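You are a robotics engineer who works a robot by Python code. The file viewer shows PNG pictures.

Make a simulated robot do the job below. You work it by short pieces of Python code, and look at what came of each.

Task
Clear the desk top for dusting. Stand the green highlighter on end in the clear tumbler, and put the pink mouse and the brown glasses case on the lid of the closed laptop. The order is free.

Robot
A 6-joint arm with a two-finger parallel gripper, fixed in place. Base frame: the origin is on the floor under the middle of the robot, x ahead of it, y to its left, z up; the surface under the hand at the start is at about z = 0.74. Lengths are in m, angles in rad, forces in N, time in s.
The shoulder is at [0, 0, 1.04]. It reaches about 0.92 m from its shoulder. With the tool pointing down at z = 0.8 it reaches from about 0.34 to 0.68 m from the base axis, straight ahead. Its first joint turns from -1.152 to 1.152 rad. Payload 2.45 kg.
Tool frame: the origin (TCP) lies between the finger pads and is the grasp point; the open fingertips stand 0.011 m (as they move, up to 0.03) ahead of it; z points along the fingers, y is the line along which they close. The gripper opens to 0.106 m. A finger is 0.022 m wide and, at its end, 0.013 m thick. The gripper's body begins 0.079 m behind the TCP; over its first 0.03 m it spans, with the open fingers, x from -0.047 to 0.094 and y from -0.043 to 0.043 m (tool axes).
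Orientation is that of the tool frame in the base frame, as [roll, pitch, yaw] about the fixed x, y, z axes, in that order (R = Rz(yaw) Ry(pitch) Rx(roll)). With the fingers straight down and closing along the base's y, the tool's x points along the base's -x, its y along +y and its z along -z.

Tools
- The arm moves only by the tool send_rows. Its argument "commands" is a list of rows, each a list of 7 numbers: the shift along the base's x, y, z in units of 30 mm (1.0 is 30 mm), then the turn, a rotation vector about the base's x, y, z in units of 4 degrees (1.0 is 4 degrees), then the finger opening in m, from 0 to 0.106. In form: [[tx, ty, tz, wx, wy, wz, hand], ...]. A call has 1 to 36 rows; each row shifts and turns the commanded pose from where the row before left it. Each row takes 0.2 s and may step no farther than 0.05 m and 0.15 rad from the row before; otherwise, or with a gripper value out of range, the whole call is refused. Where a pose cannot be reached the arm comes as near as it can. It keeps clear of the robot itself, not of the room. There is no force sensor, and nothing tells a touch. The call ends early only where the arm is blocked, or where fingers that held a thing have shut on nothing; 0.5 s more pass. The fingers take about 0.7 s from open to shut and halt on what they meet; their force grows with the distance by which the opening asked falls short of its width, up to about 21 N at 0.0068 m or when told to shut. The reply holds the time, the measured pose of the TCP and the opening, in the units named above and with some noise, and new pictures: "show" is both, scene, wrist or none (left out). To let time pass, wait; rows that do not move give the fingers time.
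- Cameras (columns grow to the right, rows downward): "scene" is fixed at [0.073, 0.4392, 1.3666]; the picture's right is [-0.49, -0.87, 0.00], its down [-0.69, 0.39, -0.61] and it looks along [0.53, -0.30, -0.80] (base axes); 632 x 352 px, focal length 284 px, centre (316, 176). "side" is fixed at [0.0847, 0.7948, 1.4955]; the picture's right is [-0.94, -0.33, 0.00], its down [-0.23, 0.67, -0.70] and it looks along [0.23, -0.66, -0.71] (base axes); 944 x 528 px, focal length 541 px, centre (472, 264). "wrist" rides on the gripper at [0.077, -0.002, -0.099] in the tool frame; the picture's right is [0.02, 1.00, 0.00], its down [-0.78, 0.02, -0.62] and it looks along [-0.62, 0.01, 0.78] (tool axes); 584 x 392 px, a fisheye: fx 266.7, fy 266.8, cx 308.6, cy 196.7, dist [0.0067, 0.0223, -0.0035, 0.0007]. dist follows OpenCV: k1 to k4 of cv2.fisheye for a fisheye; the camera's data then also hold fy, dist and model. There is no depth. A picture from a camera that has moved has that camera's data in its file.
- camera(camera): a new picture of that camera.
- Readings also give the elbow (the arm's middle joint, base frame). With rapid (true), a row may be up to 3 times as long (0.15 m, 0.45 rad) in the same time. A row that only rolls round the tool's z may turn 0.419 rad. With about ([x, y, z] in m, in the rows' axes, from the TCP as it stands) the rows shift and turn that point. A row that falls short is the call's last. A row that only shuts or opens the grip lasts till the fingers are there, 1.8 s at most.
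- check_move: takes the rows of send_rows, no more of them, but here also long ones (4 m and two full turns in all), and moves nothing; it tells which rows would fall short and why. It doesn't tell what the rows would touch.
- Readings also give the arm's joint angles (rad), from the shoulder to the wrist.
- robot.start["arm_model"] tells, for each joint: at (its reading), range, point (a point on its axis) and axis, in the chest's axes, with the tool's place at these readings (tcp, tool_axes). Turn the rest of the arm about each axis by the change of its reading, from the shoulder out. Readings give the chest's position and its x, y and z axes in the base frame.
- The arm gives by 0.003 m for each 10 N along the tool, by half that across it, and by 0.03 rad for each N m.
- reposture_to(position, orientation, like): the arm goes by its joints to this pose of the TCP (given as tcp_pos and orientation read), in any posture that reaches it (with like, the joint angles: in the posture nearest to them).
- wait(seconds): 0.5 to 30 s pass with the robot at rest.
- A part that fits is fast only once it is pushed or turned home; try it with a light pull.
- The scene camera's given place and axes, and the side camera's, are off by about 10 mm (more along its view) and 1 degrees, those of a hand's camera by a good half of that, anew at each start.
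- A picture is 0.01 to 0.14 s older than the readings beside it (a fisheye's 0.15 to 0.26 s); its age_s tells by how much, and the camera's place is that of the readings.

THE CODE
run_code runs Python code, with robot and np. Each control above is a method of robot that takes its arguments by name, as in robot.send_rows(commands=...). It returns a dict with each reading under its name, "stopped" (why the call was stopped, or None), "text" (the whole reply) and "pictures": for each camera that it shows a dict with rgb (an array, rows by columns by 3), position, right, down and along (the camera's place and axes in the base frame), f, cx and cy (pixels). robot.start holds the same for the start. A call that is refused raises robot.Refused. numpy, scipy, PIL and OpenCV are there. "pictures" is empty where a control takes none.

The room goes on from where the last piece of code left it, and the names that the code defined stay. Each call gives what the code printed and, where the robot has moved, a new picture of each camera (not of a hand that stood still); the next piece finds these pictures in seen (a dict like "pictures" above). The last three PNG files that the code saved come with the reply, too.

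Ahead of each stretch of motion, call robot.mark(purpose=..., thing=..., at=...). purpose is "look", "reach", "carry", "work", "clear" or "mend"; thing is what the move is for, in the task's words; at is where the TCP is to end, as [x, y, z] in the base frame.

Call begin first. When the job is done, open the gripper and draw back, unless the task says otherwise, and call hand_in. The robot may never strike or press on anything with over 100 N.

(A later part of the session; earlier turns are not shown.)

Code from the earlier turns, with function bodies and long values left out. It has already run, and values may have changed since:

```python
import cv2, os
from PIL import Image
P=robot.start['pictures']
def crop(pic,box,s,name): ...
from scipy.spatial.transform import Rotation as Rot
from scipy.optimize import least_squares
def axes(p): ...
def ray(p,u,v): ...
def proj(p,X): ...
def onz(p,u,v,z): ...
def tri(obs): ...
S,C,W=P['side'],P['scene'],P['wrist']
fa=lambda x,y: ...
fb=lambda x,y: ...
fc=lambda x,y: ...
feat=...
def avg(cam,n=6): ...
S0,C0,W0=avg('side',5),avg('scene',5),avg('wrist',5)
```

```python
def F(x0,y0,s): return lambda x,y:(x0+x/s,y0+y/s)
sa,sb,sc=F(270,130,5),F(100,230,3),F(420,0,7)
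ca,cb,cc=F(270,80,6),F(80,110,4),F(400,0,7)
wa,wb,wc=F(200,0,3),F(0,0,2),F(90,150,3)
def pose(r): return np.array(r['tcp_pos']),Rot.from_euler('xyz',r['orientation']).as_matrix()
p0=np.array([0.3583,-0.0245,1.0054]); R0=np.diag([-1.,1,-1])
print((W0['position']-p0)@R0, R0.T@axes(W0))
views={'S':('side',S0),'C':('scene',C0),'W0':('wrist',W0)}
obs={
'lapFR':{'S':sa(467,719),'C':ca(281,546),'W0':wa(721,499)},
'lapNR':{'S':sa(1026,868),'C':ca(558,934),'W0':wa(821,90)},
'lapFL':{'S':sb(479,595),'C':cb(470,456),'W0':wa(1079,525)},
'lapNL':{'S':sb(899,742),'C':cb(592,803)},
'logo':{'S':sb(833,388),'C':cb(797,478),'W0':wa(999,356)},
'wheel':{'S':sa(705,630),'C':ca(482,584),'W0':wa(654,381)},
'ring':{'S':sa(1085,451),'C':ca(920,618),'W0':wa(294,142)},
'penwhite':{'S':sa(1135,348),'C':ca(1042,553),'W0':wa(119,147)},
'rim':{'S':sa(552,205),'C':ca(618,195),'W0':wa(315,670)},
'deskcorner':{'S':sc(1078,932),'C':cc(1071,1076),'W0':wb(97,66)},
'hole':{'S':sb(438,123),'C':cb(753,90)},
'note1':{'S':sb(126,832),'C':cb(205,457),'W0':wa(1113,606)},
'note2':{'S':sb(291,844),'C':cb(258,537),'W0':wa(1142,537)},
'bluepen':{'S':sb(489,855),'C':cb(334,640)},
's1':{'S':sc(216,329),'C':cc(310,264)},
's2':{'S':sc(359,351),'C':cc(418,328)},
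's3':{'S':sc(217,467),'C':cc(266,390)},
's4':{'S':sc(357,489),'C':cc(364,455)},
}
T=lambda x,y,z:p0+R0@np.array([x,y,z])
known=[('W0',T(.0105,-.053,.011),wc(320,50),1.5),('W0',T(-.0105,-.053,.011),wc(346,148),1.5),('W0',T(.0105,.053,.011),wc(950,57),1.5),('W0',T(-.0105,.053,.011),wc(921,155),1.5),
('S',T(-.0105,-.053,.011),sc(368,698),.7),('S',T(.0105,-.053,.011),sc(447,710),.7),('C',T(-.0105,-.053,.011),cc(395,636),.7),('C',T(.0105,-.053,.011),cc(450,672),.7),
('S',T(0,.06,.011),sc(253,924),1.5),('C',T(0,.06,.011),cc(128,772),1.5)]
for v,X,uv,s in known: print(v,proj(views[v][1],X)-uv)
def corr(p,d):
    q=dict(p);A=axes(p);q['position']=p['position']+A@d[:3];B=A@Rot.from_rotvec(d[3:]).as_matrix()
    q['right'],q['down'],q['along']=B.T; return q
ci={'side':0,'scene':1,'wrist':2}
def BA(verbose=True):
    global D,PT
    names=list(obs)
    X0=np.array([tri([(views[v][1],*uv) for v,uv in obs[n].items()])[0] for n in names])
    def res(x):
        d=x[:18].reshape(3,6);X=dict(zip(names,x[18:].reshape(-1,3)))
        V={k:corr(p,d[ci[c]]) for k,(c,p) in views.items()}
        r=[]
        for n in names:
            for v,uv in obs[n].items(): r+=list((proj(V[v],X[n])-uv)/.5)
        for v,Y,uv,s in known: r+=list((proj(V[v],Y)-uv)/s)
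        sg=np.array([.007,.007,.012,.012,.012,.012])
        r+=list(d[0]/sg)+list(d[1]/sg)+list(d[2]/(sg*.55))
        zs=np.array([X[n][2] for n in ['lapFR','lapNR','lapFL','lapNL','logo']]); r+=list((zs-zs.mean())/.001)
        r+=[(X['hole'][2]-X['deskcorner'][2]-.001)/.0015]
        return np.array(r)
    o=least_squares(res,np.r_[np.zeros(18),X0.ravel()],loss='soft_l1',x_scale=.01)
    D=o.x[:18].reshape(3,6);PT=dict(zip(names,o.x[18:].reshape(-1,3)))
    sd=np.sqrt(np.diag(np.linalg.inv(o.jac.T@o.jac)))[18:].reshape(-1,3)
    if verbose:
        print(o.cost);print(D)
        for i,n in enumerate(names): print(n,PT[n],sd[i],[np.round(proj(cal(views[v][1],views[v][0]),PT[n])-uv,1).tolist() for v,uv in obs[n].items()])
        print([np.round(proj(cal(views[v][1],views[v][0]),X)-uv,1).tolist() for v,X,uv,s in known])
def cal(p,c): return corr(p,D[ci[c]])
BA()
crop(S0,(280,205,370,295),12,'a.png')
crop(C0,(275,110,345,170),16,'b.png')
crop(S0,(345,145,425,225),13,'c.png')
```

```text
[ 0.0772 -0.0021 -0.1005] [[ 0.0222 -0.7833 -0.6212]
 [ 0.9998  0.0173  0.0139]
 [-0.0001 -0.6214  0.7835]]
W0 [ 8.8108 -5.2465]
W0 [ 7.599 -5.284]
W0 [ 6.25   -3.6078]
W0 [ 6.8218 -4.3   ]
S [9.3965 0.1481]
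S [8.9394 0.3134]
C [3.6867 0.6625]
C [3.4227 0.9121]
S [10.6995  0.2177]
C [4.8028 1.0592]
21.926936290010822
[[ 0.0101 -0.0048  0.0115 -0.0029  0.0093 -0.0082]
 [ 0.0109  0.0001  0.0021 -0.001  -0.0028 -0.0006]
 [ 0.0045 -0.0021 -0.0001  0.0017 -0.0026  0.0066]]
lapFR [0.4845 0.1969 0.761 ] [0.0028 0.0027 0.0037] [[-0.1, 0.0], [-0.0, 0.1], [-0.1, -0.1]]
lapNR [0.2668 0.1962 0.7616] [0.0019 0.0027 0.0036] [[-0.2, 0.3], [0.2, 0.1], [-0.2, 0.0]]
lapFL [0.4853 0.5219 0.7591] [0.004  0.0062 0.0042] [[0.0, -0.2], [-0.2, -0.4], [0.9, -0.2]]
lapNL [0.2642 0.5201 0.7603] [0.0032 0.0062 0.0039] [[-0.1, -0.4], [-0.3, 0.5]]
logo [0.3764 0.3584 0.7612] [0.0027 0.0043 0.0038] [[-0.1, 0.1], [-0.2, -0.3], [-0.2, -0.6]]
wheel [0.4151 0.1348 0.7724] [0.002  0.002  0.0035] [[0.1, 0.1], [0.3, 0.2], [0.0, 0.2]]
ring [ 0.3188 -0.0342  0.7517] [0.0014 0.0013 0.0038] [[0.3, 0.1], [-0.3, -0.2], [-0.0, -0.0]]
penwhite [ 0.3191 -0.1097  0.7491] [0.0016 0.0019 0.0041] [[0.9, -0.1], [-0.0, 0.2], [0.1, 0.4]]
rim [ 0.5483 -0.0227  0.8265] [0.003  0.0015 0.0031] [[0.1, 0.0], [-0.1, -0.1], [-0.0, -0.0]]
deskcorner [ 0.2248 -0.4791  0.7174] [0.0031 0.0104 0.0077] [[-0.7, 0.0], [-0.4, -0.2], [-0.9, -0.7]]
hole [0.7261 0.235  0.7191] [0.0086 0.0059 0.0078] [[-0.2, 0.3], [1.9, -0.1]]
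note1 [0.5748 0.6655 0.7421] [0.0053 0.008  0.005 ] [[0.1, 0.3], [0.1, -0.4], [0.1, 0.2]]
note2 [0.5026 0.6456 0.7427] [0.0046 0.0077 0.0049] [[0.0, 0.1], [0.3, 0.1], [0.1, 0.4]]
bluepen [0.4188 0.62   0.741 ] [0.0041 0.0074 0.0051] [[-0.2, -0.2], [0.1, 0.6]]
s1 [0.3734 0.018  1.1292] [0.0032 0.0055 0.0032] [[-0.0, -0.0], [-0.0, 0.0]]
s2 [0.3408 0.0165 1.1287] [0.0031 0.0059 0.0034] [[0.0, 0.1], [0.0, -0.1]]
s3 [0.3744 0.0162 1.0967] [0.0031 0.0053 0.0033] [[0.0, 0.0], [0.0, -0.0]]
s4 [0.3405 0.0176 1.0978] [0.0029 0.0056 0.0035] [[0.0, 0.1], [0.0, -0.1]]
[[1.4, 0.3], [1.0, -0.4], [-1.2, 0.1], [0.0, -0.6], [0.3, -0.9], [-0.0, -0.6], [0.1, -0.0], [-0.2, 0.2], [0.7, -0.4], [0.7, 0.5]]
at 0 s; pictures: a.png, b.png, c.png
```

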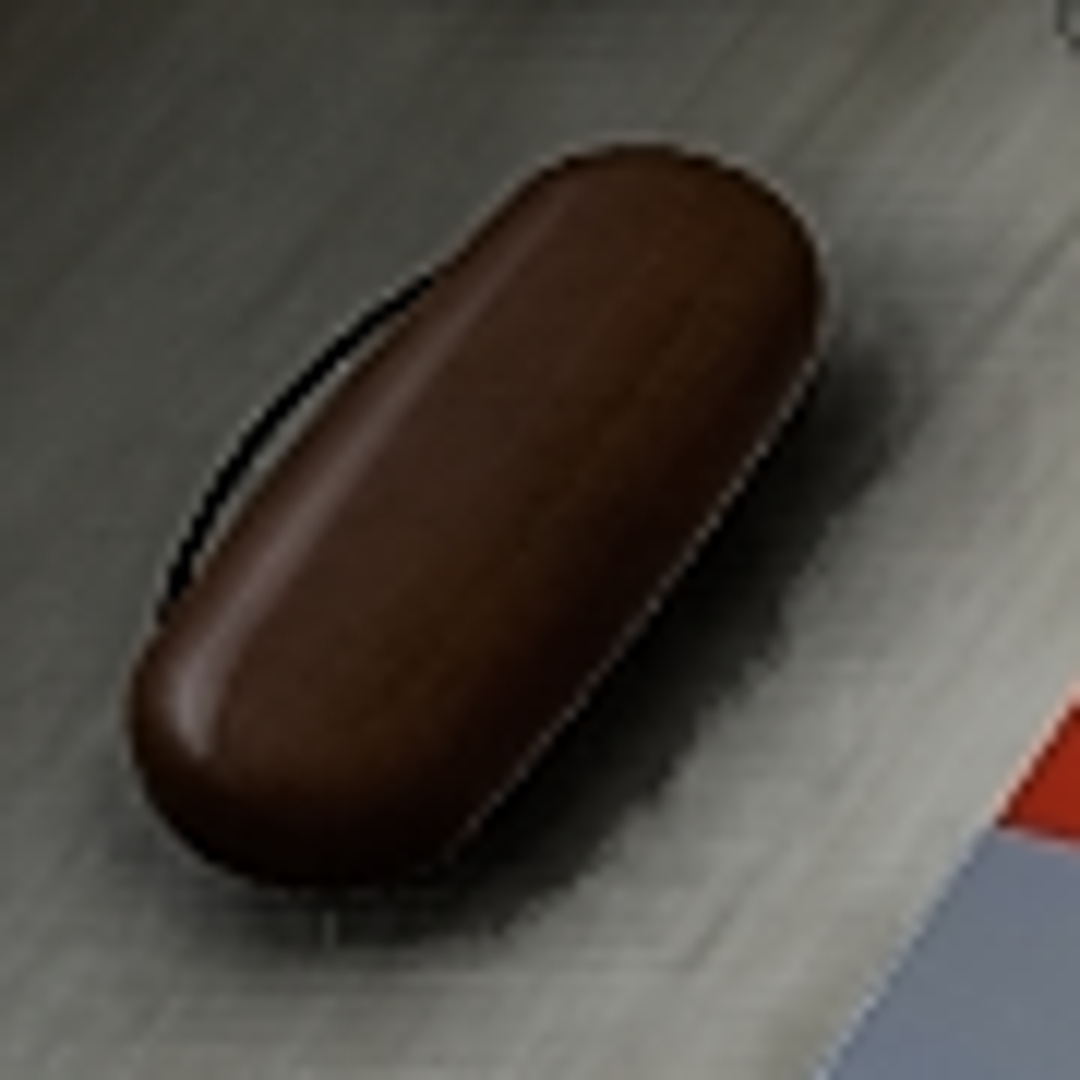

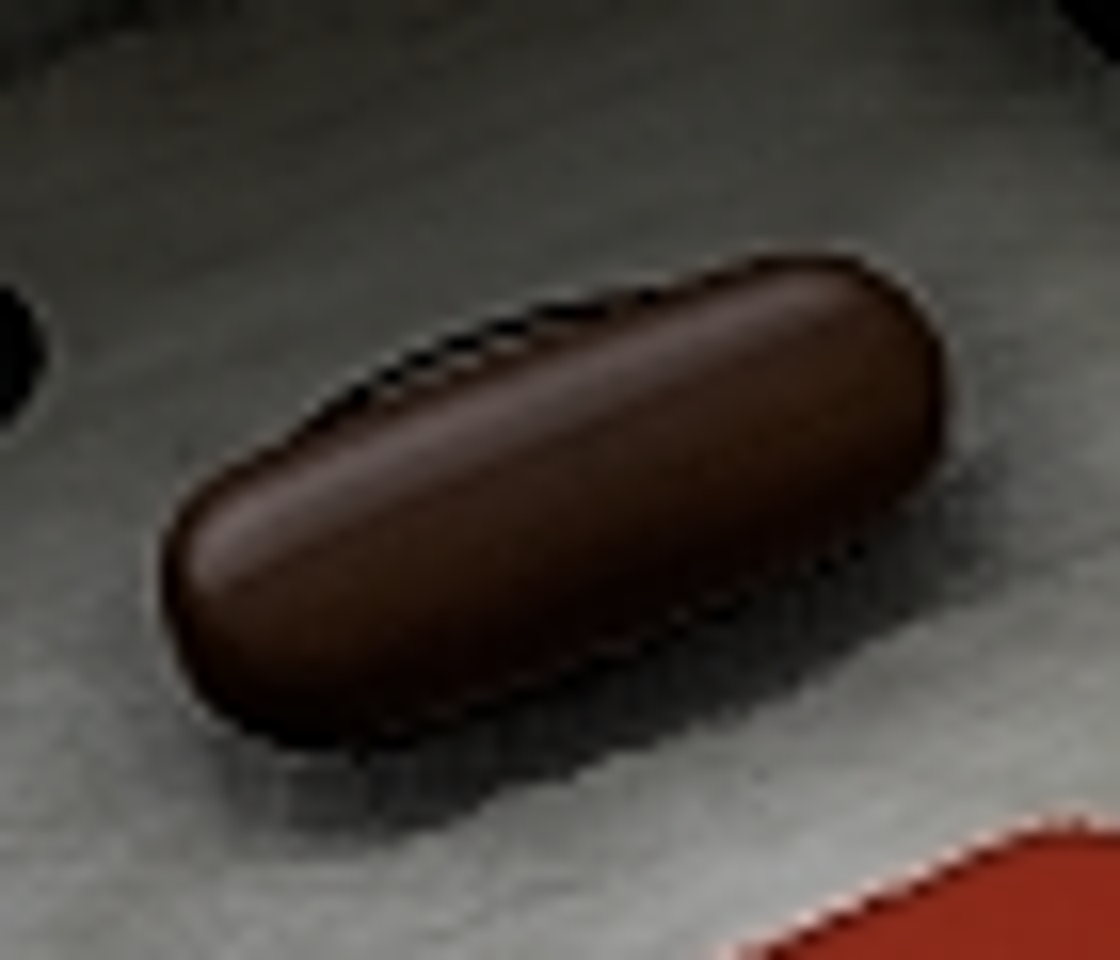

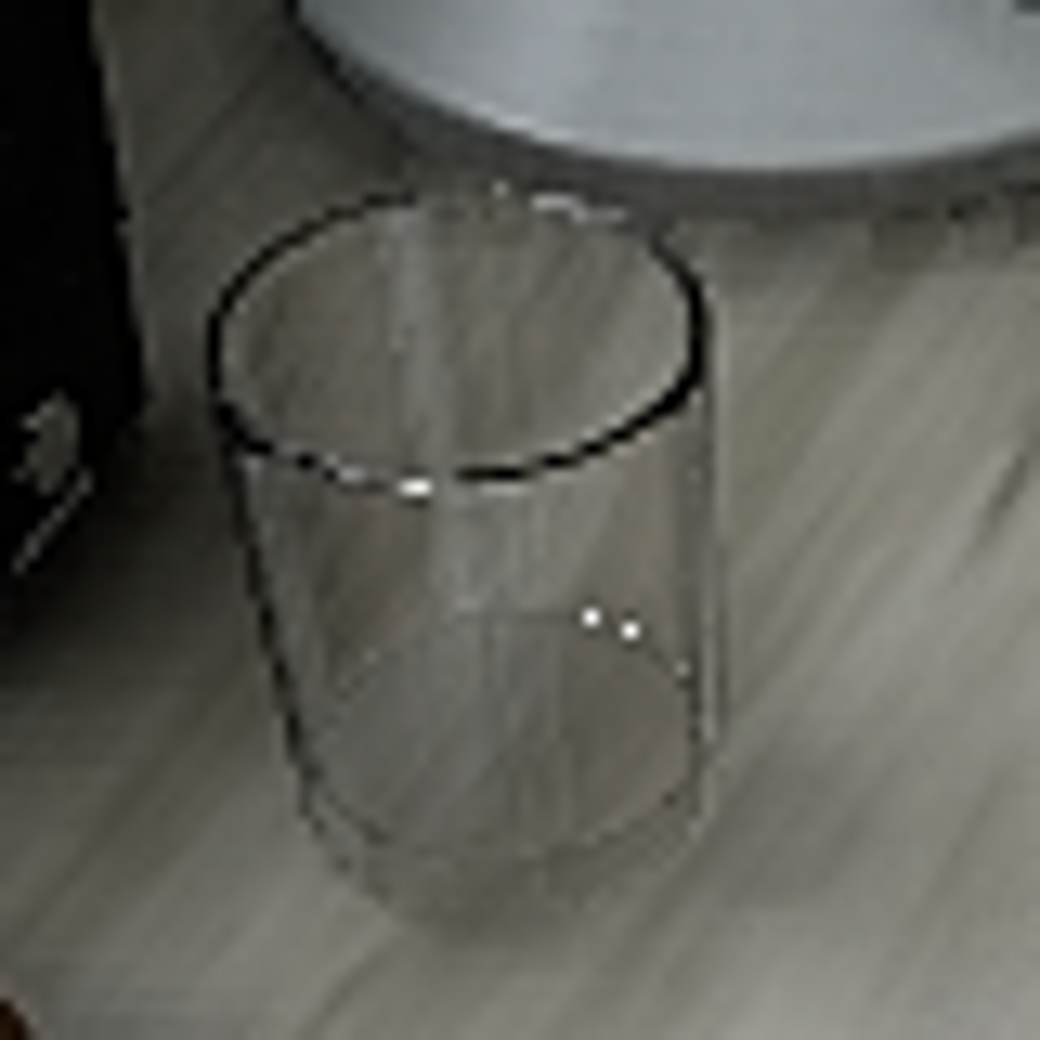

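```python
_ray,_proj=ray,proj
def ray(p,u,v):
    k=p.get('k1',0)
    if k:
        x=np.array([(u-p['cx'])/p['f'],(v-p['cy'])/p['f']]);y=x.copy()
        for i in range(20): y=x/(1+k*(y@y))
        u,v=p['cx']+p['f']*y[0],p['cy']+p['f']*y[1]
    return _ray(p,u,v)
def proj(p,X):
    uv=_proj(p,X);k=p.get('k1',0)
    c=np.array([p['cx'],p['cy']]);y=(uv-c)/p['f']
    return c+p['f']*y*(1+k*(y*y).sum(-1,keepdims=True))
def corr(p,d):
    q=dict(p);A=axes(p);q['position']=p['position']+A@d[:3];B=A@Rot.from_rotvec(d[3:6]).as_matrix()
    q['right'],q['down'],q['along']=B.T
    q['f']=p['f']*(1+d[6]); q['k1']=d[7]
    if 'fy' in p: q['fy']=p['fy']*(1+d[6])
    return q
def BA(verbose=True,sf=.01,sk=.02):
    global D,PT
    names=list(obs)
    X0=np.array([tri([(views[v][1],*uv) for v,uv in obs[n].items()])[0] for n in names])
    def res(x):
        d=x[:24].reshape(3,8);X=dict(zip(names,x[24:].reshape(-1,3)))
        V={k:corr(p,d[ci[c]]) for k,(c,p) in views.items()}
        r=[]
        for n in names:
            for v,uv in obs[n].items(): r+=list((proj(V[v],X[n])-uv)/.5)
        for v,Y,uv,s in known: r+=list((proj(V[v],Y)-uv)/s)
        sg=np.array([.007,.007,.012,.012,.012,.012,sf,sk])
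        r+=list(d[0]/sg)+list(d[1]/sg)+list(d[2]/(sg*.55))
        zs=np.array([X[n][2] for n in ['lapFR','lapNR','lapFL','lapNL','logo']]); r+=list((zs-zs.mean())/.001)
        r+=[(X['hole'][2]-X['deskcorner'][2]-.001)/.0015,(X['deskcorner'][2]-.74)/.005]
        return np.array(r)
    o=least_squares(res,np.r_[np.zeros(24),X0.ravel()],loss='soft_l1',x_scale=.01)
    D=o.x[:24].reshape(3,8);PT=dict(zip(names,o.x[24:].reshape(-1,3)))
    sd=np.sqrt(np.diag(np.linalg.inv(o.jac.T@o.jac)))[24:].reshape(-1,3)
    if verbose:
        print(o.cost);print(D)
        for i,n in enumerate(names): print(n,PT[n],sd[i],[np.round(proj(cal(views[v][1],views[v][0]),PT[n])-uv,1).tolist() for v,uv in obs[n].items()])
        print([np.round(proj(cal(views[v][1],views[v][0]),X)-uv,1).tolist() for v,X,uv,s in known])
BA()
def ortho(p,z,xr,yr,res,name=None,gain=1.0):
    xs=np.arange(xr[1],xr[0],-res);ys=np.arange(yr[1],yr[0],-res)
    G=np.stack(list(np.meshgrid(xs,ys,indexing='ij'))+[np.full((len(xs),len(ys)),z)],-1)
    uv=(proj(p,G)-.5).astype(np.float32)
    im=cv2.remap(p['rgb'],uv[...,0],uv[...,1],cv2.INTER_CUBIC)
    im=(255*(im/255.)**(1/gain)).astype(np.uint8)
    ov=im.copy()
    for x in np.arange(np.ceil(xr[0]/.05)*.05,xr[1],.05):
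        r=int(round((xr[1]-x)/res));cv2.line(ov,(0,r),(im.shape[1],r),(255,255,0),1);cv2.putText(ov,'%.2f'%x,(2,r-2),0,.45,(255,255,0),1)
    for y in np.arange(np.ceil(yr[0]/.05)*.05,yr[1],.05):
        c=int(round((yr[1]-y)/res));cv2.line(ov,(c,0),(c,im.shape[0]),(255,255,0),1);cv2.putText(ov,'%.2f'%y,(c+2,12),0,.45,(255,255,0),1)
    im=cv2.addWeighted(im,.5,ov,.5,0)
    if name: Image.fromarray(im).save(name)
    return im
Sc,Cc,Wc=cal(S0,'side'),cal(C0,'scene'),cal(W0,'wrist')
for p,n in [(Sc,'a.png'),(Cc,'b.png'),(Wc,'c.png')]: ortho(p,.757,(.24,.72),(-.18,.32),.0005,n,1.3)
```

```text
15.553805131874249
[[ 0.0065 -0.0002  0.0134  0.0019  0.0138 -0.0108 -0.0046  0.0138]
 [ 0.0067  0.0029 -0.0001  0.0015  0.0023 -0.0032  0.0011 -0.0024]
 [ 0.0047 -0.0023  0.0018  0.0019 -0.003   0.0057 -0.0016 -0.0108]]
lapFR [0.4837 0.197  0.7614] [0.0028 0.0028 0.0036] [[-0.1, -0.1], [0.2, -0.1], [0.2, -0.1]]
lapNR [0.2653 0.1969 0.7625] [0.002  0.0027 0.0035] [[0.0, 0.4], [0.5, 0.1], [-0.1, 0.3]]
lapFL [0.4819 0.5226 0.7613] [0.0039 0.0065 0.0037] [[0.0, -0.1], [-0.3, -0.3], [0.2, -0.3]]
lapNL [0.2628 0.521  0.7616] [0.0032 0.0063 0.0037] [[0.0, -0.2], [-0.2, 0.2]]
logo [0.3746 0.3598 0.7625] [0.0026 0.0045 0.0036] [[0.0, 0.1], [-0.3, -0.3], [-0.3, -0.3]]
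wheel [0.4146 0.1346 0.7724] [0.0021 0.0021 0.0034] [[-0.0, 0.2], [0.5, 0.0], [0.1, 0.1]]
ring [ 0.3181 -0.0342  0.7535] [0.0014 0.0012 0.0038] [[-0.0, 0.1], [-0.3, -0.5], [-0.1, -0.2]]
penwhite [ 0.3183 -0.1091  0.7518] [0.0015 0.0017 0.0039] [[0.5, 0.0], [-0.1, -0.0], [0.0, 0.2]]
rim [ 0.5474 -0.0225  0.8273] [0.0031 0.0014 0.0031] [[0.2, 0.2], [0.0, 0.0], [-0.0, 0.2]]
deskcorner [ 0.221  -0.4711  0.7294] [0.003  0.0086 0.0061] [[-0.3, -0.4], [0.0, -0.4], [0.1, -0.6]]
hole [0.7143 0.243  0.7309] [0.0073 0.0053 0.0062] [[-0.2, 0.1], [0.6, 0.1]]
note1 [0.5669 0.6637 0.7487] [0.0057 0.0088 0.0047] [[0.0, 0.1], [0.0, -0.3], [0.1, -0.2]]
note2 [0.4961 0.6447 0.7492] [0.0048 0.0083 0.0045] [[0.1, 0.0], [-0.1, 0.1], [-0.1, 0.3]]
bluepen [0.4152 0.6196 0.7447] [0.0041 0.0078 0.0047] [[-0.2, -0.1], [0.1, 0.5]]
s1 [0.3741 0.0185 1.1297] [0.0034 0.0063 0.0033] [[-0.0, -0.2], [-0.0, 0.2]]
s2 [0.3416 0.0164 1.1289] [0.0033 0.0068 0.0036] [[-0.0, -0.0], [-0.0, 0.0]]
s3 [0.3748 0.0169 1.0973] [0.0033 0.0059 0.0034] [[-0.0, -0.0], [-0.0, 0.0]]
s4 [0.341  0.0179 1.0982] [0.0031 0.0063 0.0036] [[0.0, 0.1], [0.0, -0.1]]
[[-0.0, 0.4], [-0.2, -0.1], [-0.5, 0.3], [0.6, -0.1], [0.3, -0.2], [-0.1, 0.1], [-0.0, 0.3], [-0.4, 0.6], [0.8, -0.2], [0.9, 0.4]]
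at 0 s; pictures: a.png, b.png, c.png
```

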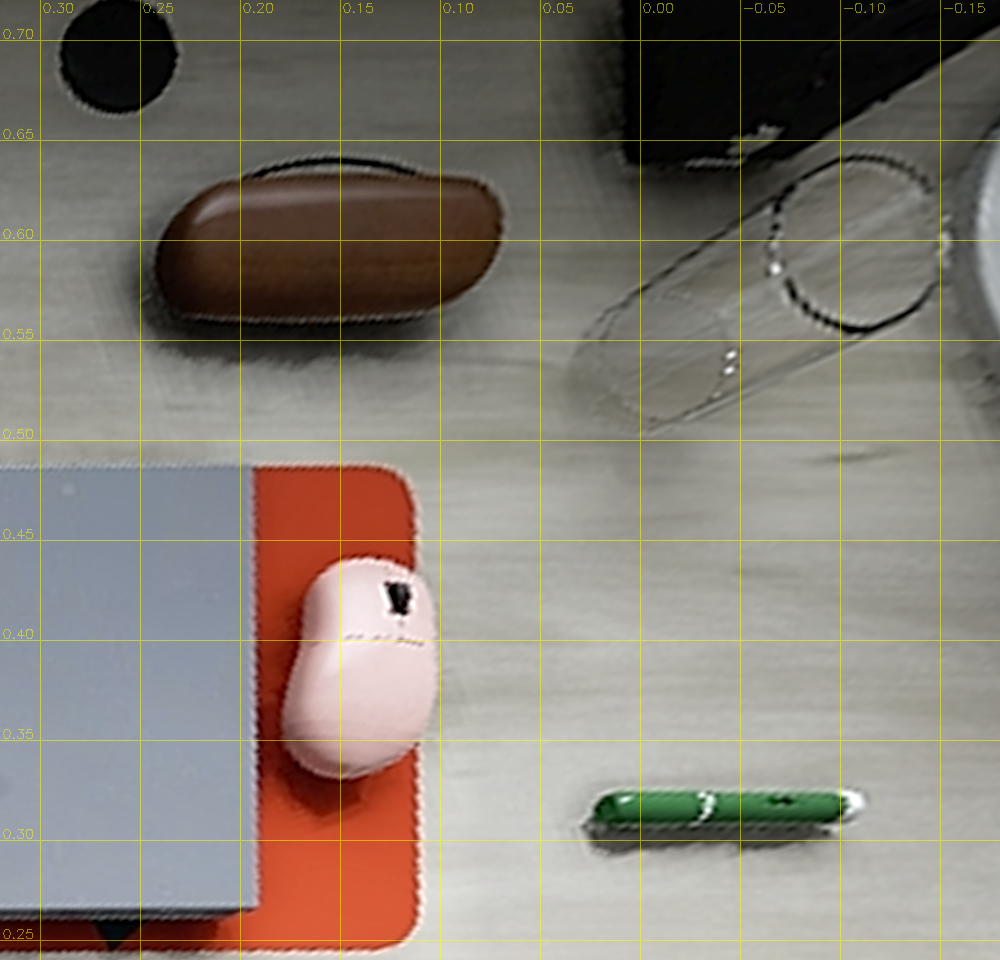

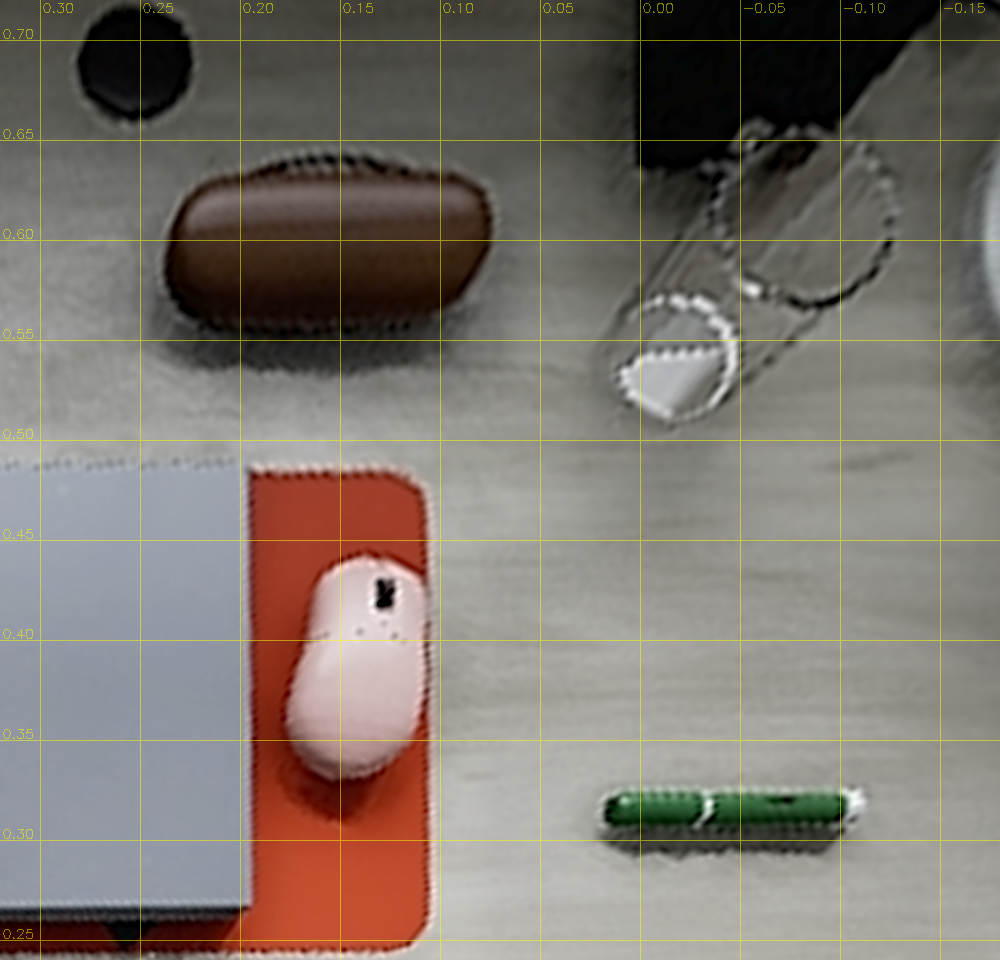

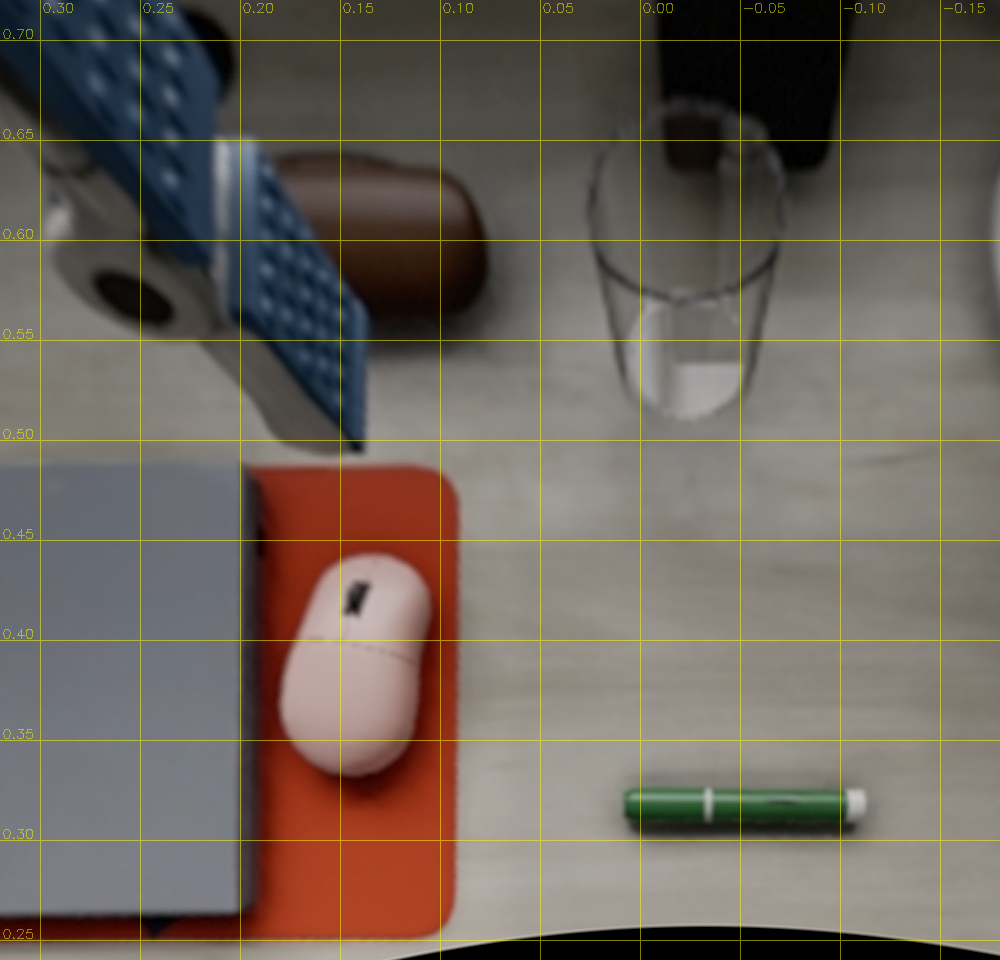

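```python
from scipy.spatial.transform import Slerp
def RR(yaw=0,tx=0): return Rot.from_euler('x',tx,degrees=True).as_matrix()@Rot.from_euler('z',yaw,degrees=True).as_matrix()@R0
Rpick,Rplace=RR(-90,30),RR(-90,-60)
print(Rpick,Rplace)
cmd={'p':p0.copy(),'R':R0.copy(),'g':.106}
def torows(poses,st=None):
    st=st or cmd;p,R=st['p'],st['R'];rows=[]
    for q,Q,g in poses:
        rows.append([float(a) for a in np.r_[(np.array(q)-p)/.03,Rot.from_matrix(Q@R.T).as_rotvec()/np.radians(4),g]]);p,R=np.array(q),Q
    return rows
g1=np.array([.318,-.104,.774])
route=[(g1-.06*Rpick[:,2],Rpick,.045),(g1,Rpick,.045),(g1+[0,0,.08],Rpick,.045),([.43,-.05,.95],RR(-90,-15),.045),([.547,0,.97],Rplace,.045),([.547,0,.86],Rplace,.045),([.56,.07,.92],Rplace,.045),
([.595,.16,.88],RR(-90),.1),([.595,.16,.775],RR(-90),.1),([.43,.36,.80],RR(-90),.1),([.38,.143,.86],RR(-11),.1),([.38,.143,.77],RR(-11),.1),([.33,.27,.79],RR(-11),.1)]
print(robot.check_move(commands=torows(route))['text'])
print('fan hub',tri([(Sc,*sc(75,290)),(Wc,*wb(194,617))]))
```

```text
[[-0.     1.     0.   ]
 [ 0.866  0.     0.5  ]
 [ 0.5    0.    -0.866]] [[-0.     1.     0.   ]
 [ 0.5    0.    -0.866]
 [-0.866 -0.    -0.5  ]]
would fall short: row 2 (row 2: joint 3 at its end (1 is at the shoulder); short by 0.008 m and 0.0 rad; another posture of the arm reaches the last pose)
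fan hub (array([ 0.5268, -0.264 ,  1.0046]), [array([ 0.2, -1. ]), array([ 1.2, -1. ])])
at 0 s; pictures: scene, wrist, side
```

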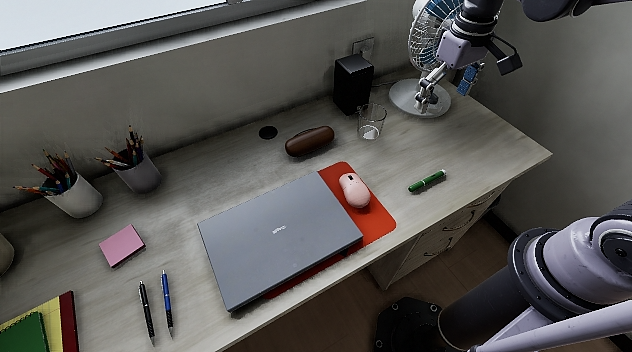

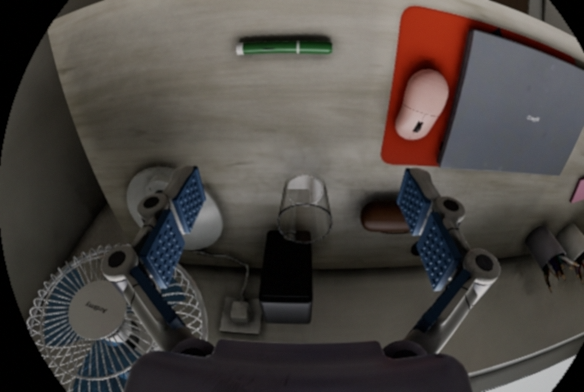

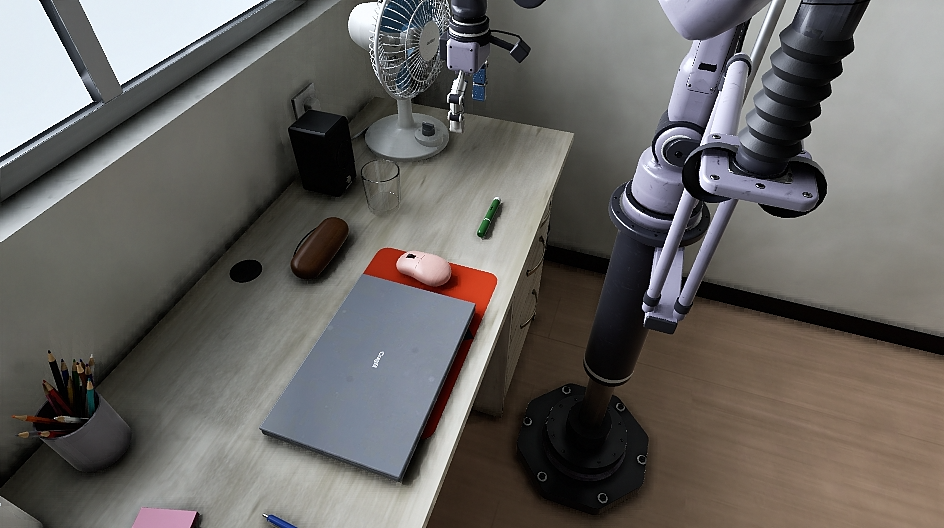

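```python
for t in [33,36,40,45]:
    Rp,Rq=RR(-90,t),RR(-90,t-90)
    for dz in [0,-.008]:
        g1=np.array([.318,-.093,.7485+dz])-Rp@np.array([-.006,0,.026])
        route=[(g1-.06*Rp[:,2],Rp,.045),(g1,Rp,.045),(g1+[0.01,0,.08],Rp,.045),([.43,-.05,.95],RR(-90,t-45),.045),([.547,0,.97],Rq,.045),([.547,0,.86],Rq,.045),([.56,.07,.92],Rq,.045),
        ([.595,.16,.88],RR(-90),.1),([.595,.16,.77],RR(-90),.1),([.43,.36,.79],RR(-90),.1),([.38,.143,.86],RR(-11),.1),([.38,.143,.765],RR(-11),.1),([.33,.27,.785],RR(-11),.1)]
        print(t,dz,g1,robot.check_move(commands=torows(route))['text'])
```

```text
33 0 [ 0.318  -0.1021  0.7736] would fall short: row 2 (row 2: joint 3 at its end (1 is at the shoulder); short by 0.009 m and 0.0 rad; another posture of the arm reaches the last pose)
33 -0.008 [ 0.318  -0.1021  0.7656] would fall short: row 2 (row 2: joint 3 at its end (1 is at the shoulder); short by 0.016 m and 0.0 rad; another posture of the arm reaches the last pose)
36 0 [ 0.318  -0.1034  0.7731] would fall short: row 2 (row 2: joint 3 at its end (1 is at the shoulder); short by 0.009 m and 0.0 rad; another posture of the arm reaches the last pose)
36 -0.008 [ 0.318  -0.1034  0.7651] would fall short: row 2 (row 2: joint 3 at its end (1 is at the shoulder); short by 0.016 m and 0.0 rad; another posture of the arm reaches the last pose)
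40 0 [ 0.318  -0.1051  0.7723] would fall short: row 2 (row 2: joint 3, 5 at its end (1 is at the shoulder); short by 0.01 m and 0.0 rad; another posture of the arm reaches the last pose)
40 -0.008 [ 0.318  -0.1051  0.7643] would fall short: row 2 (row 2: joint 3, 5 at its end (1 is at the shoulder); short by 0.016 m and 0.0 rad; another posture of the arm reaches the last pose)
45 0 [ 0.318  -0.1071  0.7711] would fall short: row 1, 2, 3 (row 1: joint 5 at its end (1 is at the shoulder); short by 0.046 m and 0.332 rad; another posture of the arm reaches the last pose)
45 -0.008 [ 0.318  -0.1071  0.7631] would fall short: row 1, 2, 3 (row 1: joint 5 at its end (1 is at the shoulder); short by 0.047 m and 0.332 rad; another posture of the arm reaches the last pose)
at 0 s; pictures: scene, wrist, side
```

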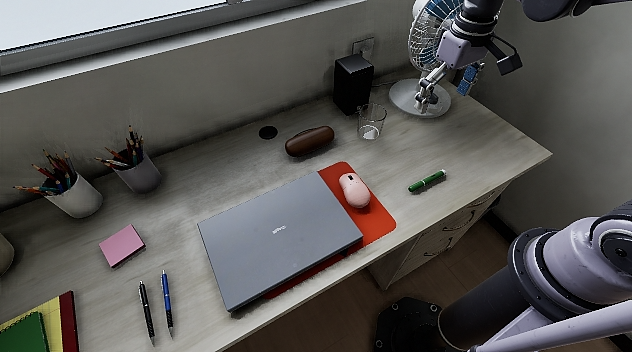

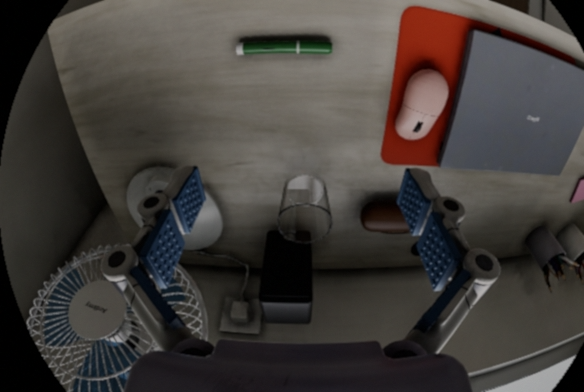

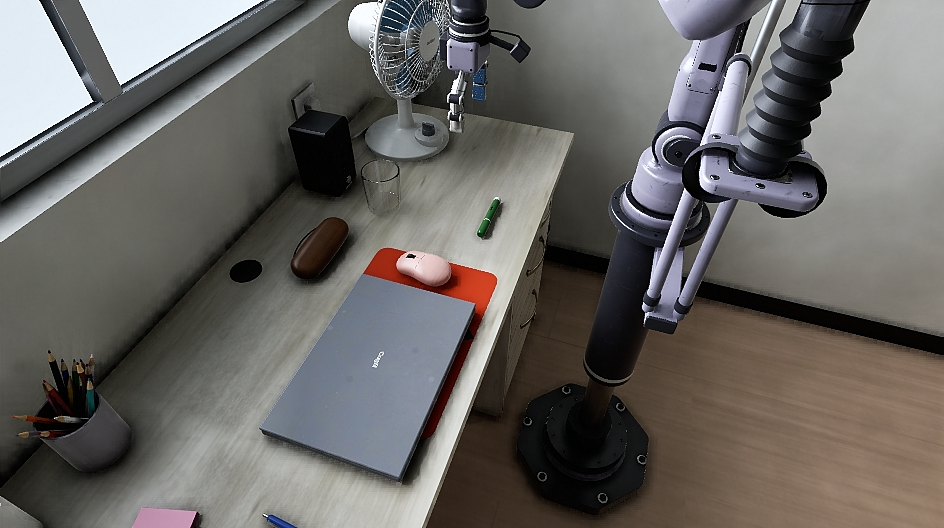

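```python
def ik(p,R):
    w=np.array(p)-.226*R[:,2];r=np.hypot(w[0],w[1]);e=np.array([w[0]/r,w[1]/r,0])
    a,b=r-.1,w[2]-1.04;d=np.hypot(a,b);ph=np.arctan2(a,b)
    q2=ph-np.arccos((.312**2+d*d-.288**2)/(2*.312*d));q3=ph+np.arccos((.288**2+d*d-.312**2)/(2*.288*d))
    return np.array([-np.arctan2(w[1],w[0]),q2,q3,np.arccos(R[:,2]@e)])
def RY(a): return Rot.from_euler('y',a,degrees=True).as_matrix()
for t in [25,30,34]:
  for ps in [4,5,6,7]:
    Rp=RY(ps)@RR(-90,t)
    for dz in [0,-.004]:
        g1=np.array([.318,-.096,.7485+dz])-Rp@np.array([-.006,0,.027])
        route=[(g1-.06*Rp[:,2],Rp,.045),(g1,Rp,.045),(g1+[0.01,0,.08],Rp,.045)]
        print(t,ps,dz,ik(g1,Rp),robot.check_move(commands=torows(route))['text'][:110])
```

```text
25 4 0 [0.5338 0.7886 2.9074 1.8436] every row is in reach
25 4 -0.004 [0.5338 0.8032 2.9188 1.8436] every row is in reach
25 5 0 [0.5285 0.7929 2.8983 1.856 ] every row is in reach
25 5 -0.004 [0.5285 0.8073 2.9095 1.856 ] every row is in reach
25 6 0 [0.5234 0.7974 2.8894 1.8685] every row is in reach
25 6 -0.004 [0.5234 0.8117 2.9005 1.8685] every row is in reach
25 7 0 [0.5183 0.8023 2.8807 1.8811] every row is in reach
25 7 -0.004 [0.5183 0.8165 2.8916 1.8811] every row is in reach
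30 4 0 [0.5775 0.8321 2.9055 1.9003] every row is in reach
30 4 -0.004 [0.5775 0.8463 2.9161 1.9003] every row is in reach
30 5 0 [0.5722 0.836  2.8968 1.9116] every row is in reach
30 5 -0.004 [0.5722 0.8501 2.9073 1.9116] every row is in reach
30 6 0 [0.5671 0.8402 2.8883 1.923 ] every row is in reach
30 6 -0.004 [0.5671 0.8542 2.8987 1.923 ] every row is in reach
30 7 0 [0.562  0.8447 2.88   1.9345] every row is in reach
30 7 -0.004 [0.562  0.8586 2.8902 1.9345] every row is in reach
34 4 0 [0.6097 0.8705 2.9052 1.9472] every row is in reach
34 4 -0.004 [0.6097 0.8844 2.9151 1.9472] every row is in reach
34 5 0 [0.6045 0.8741 2.8969 1.9576] every row is in reach
34 5 -0.004 [0.6045 0.8879 2.9067 1.9576] every row is in reach
34 6 0 [0.5994 0.878  2.8887 1.9682] every row is in reach
34 6 -0.004 [0.5994 0.8917 2.8984 1.9682] every row is in reach
34 7 0 [0.5944 0.8822 2.8807 1.9789] every row is in reach
34 7 -0.004 [0.5944 0.8958 2.8903 1.9789] every row is in reach
at 0 s; pictures: scene, wrist, side
```

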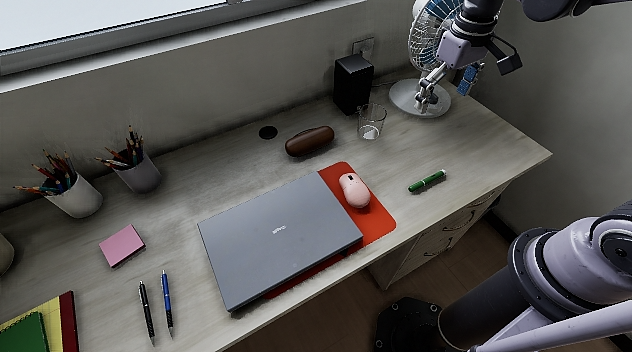

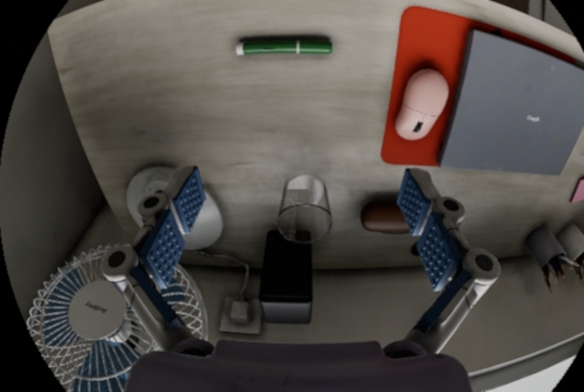

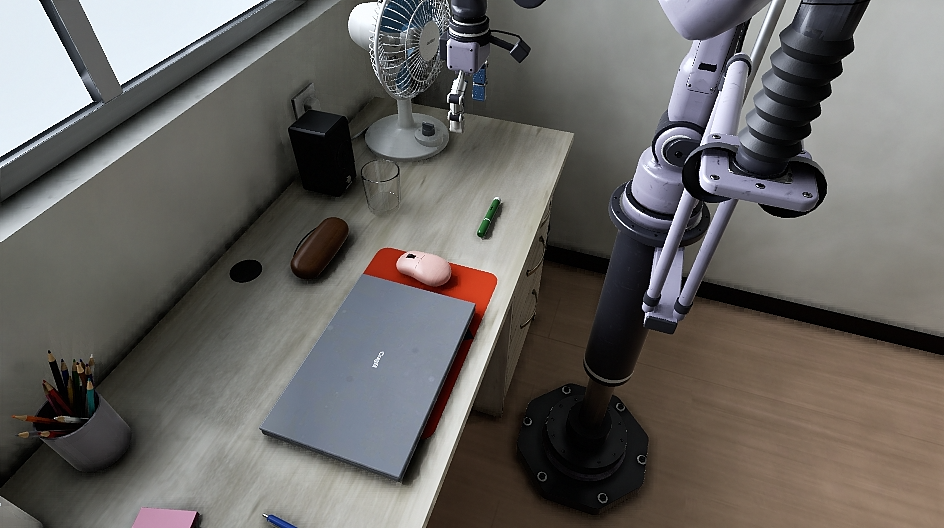

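```python
from scipy.interpolate import PchipInterpolator
def plan(wps,v=.034,w=.12,ein=2.,eout=2.5,st=None):
    st=st or cmd
    Ps=np.array([st['p']]+[np.array(a[0],float) for a in wps]);Rs=Rot.from_matrix(np.array([st['R']]+[a[1] for a in wps]));Gs=np.array([st['g']]+[a[2] for a in wps])
    ang=(Rs[1:]*Rs[:-1].inv()).magnitude()
    seg=np.maximum(np.linalg.norm(np.diff(Ps,axis=0),axis=1)/v,ang/w)+1e-6
    s=np.r_[0,np.cumsum(seg)];fp=PchipInterpolator(s,Ps);fr=Slerp(s,Rs)
    u=np.linspace(0,s[-1],600);Pu,Ru=fp(u),fr(u)
    c=np.r_[0,np.cumsum(np.maximum(np.linalg.norm(np.diff(Pu,axis=0),axis=1)/v,(Ru[1:]*Ru[:-1].inv()).magnitude()/w)+1e-9)]
    n=2
    while True:
        k=np.arange(n)+.5;sp=np.minimum(1,np.minimum(k/ein,(n-k)/eout))
        if sp.sum()>=c[-1]:break
        n+=1
    uu=np.clip(np.interp(np.cumsum(sp)/sp.sum()*c[-1],c,u),0,s[-1])
    return [(fp(a),fr(a).as_matrix(),float(np.interp(a,s,Gs))) for a in uu]
def run(poses):
    global last
    rows=torows(poses)
    t=robot.check_move(commands=rows)['text']
    assert 'every row is in reach' in t,t
    last=robot.send_rows(commands=rows)
    cmd.update(p=np.array(poses[-1][0]),R=poses[-1][1],g=poses[-1][2])
    p,R=pose(last)
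    print(len(rows),'rows; stopped',last['stopped'],'tcp',p,'err',p-cmd['p'],'rot err',Rot.from_matrix(R@cmd['R'].T).as_rotvec(),'g',last['gripper_width'],'q',last['joint angles'])
    return last
def go(wps,**k): return run(plan(wps,**k))
def grip(g): return run([(cmd['p'],cmd['R'],g)])
def mark(pu,th,at): robot.mark(purpose=pu,thing=th,at=[round(float(a),4) for a in at])
Rpick=RY(5)@RR(-90,30)
g1=np.array([.318,-.094,.7485])-Rpick@np.array([-.006,0,.027])
mark('reach','green highlighter',g1)
go([(g1-.045*Rpick[:,2],Rpick,.036)])
r1=last
S1,C1,W1=avg('side',3),avg('scene',3),avg('wrist',3)
crop(W1,(0,0,584,392),2,'a.png')
crop(S1,(450,120,560,250),9,'b.png')
crop(C1,(390,90,510,210),9,'c.png')
```

```text
17 rows; stopped None tcp [ 0.3232 -0.1249  0.8135] err [-0.0005 -0.0001 -0.0001] rot err [0.0017 0.0016 0.0034] g 0.0367 q [0.609, 0.723, 0.0, 2.752, 0.403, 1.929, 1.056]
at 4 s; pictures: scene, wrist, side, a.png, b.png, c.png
```

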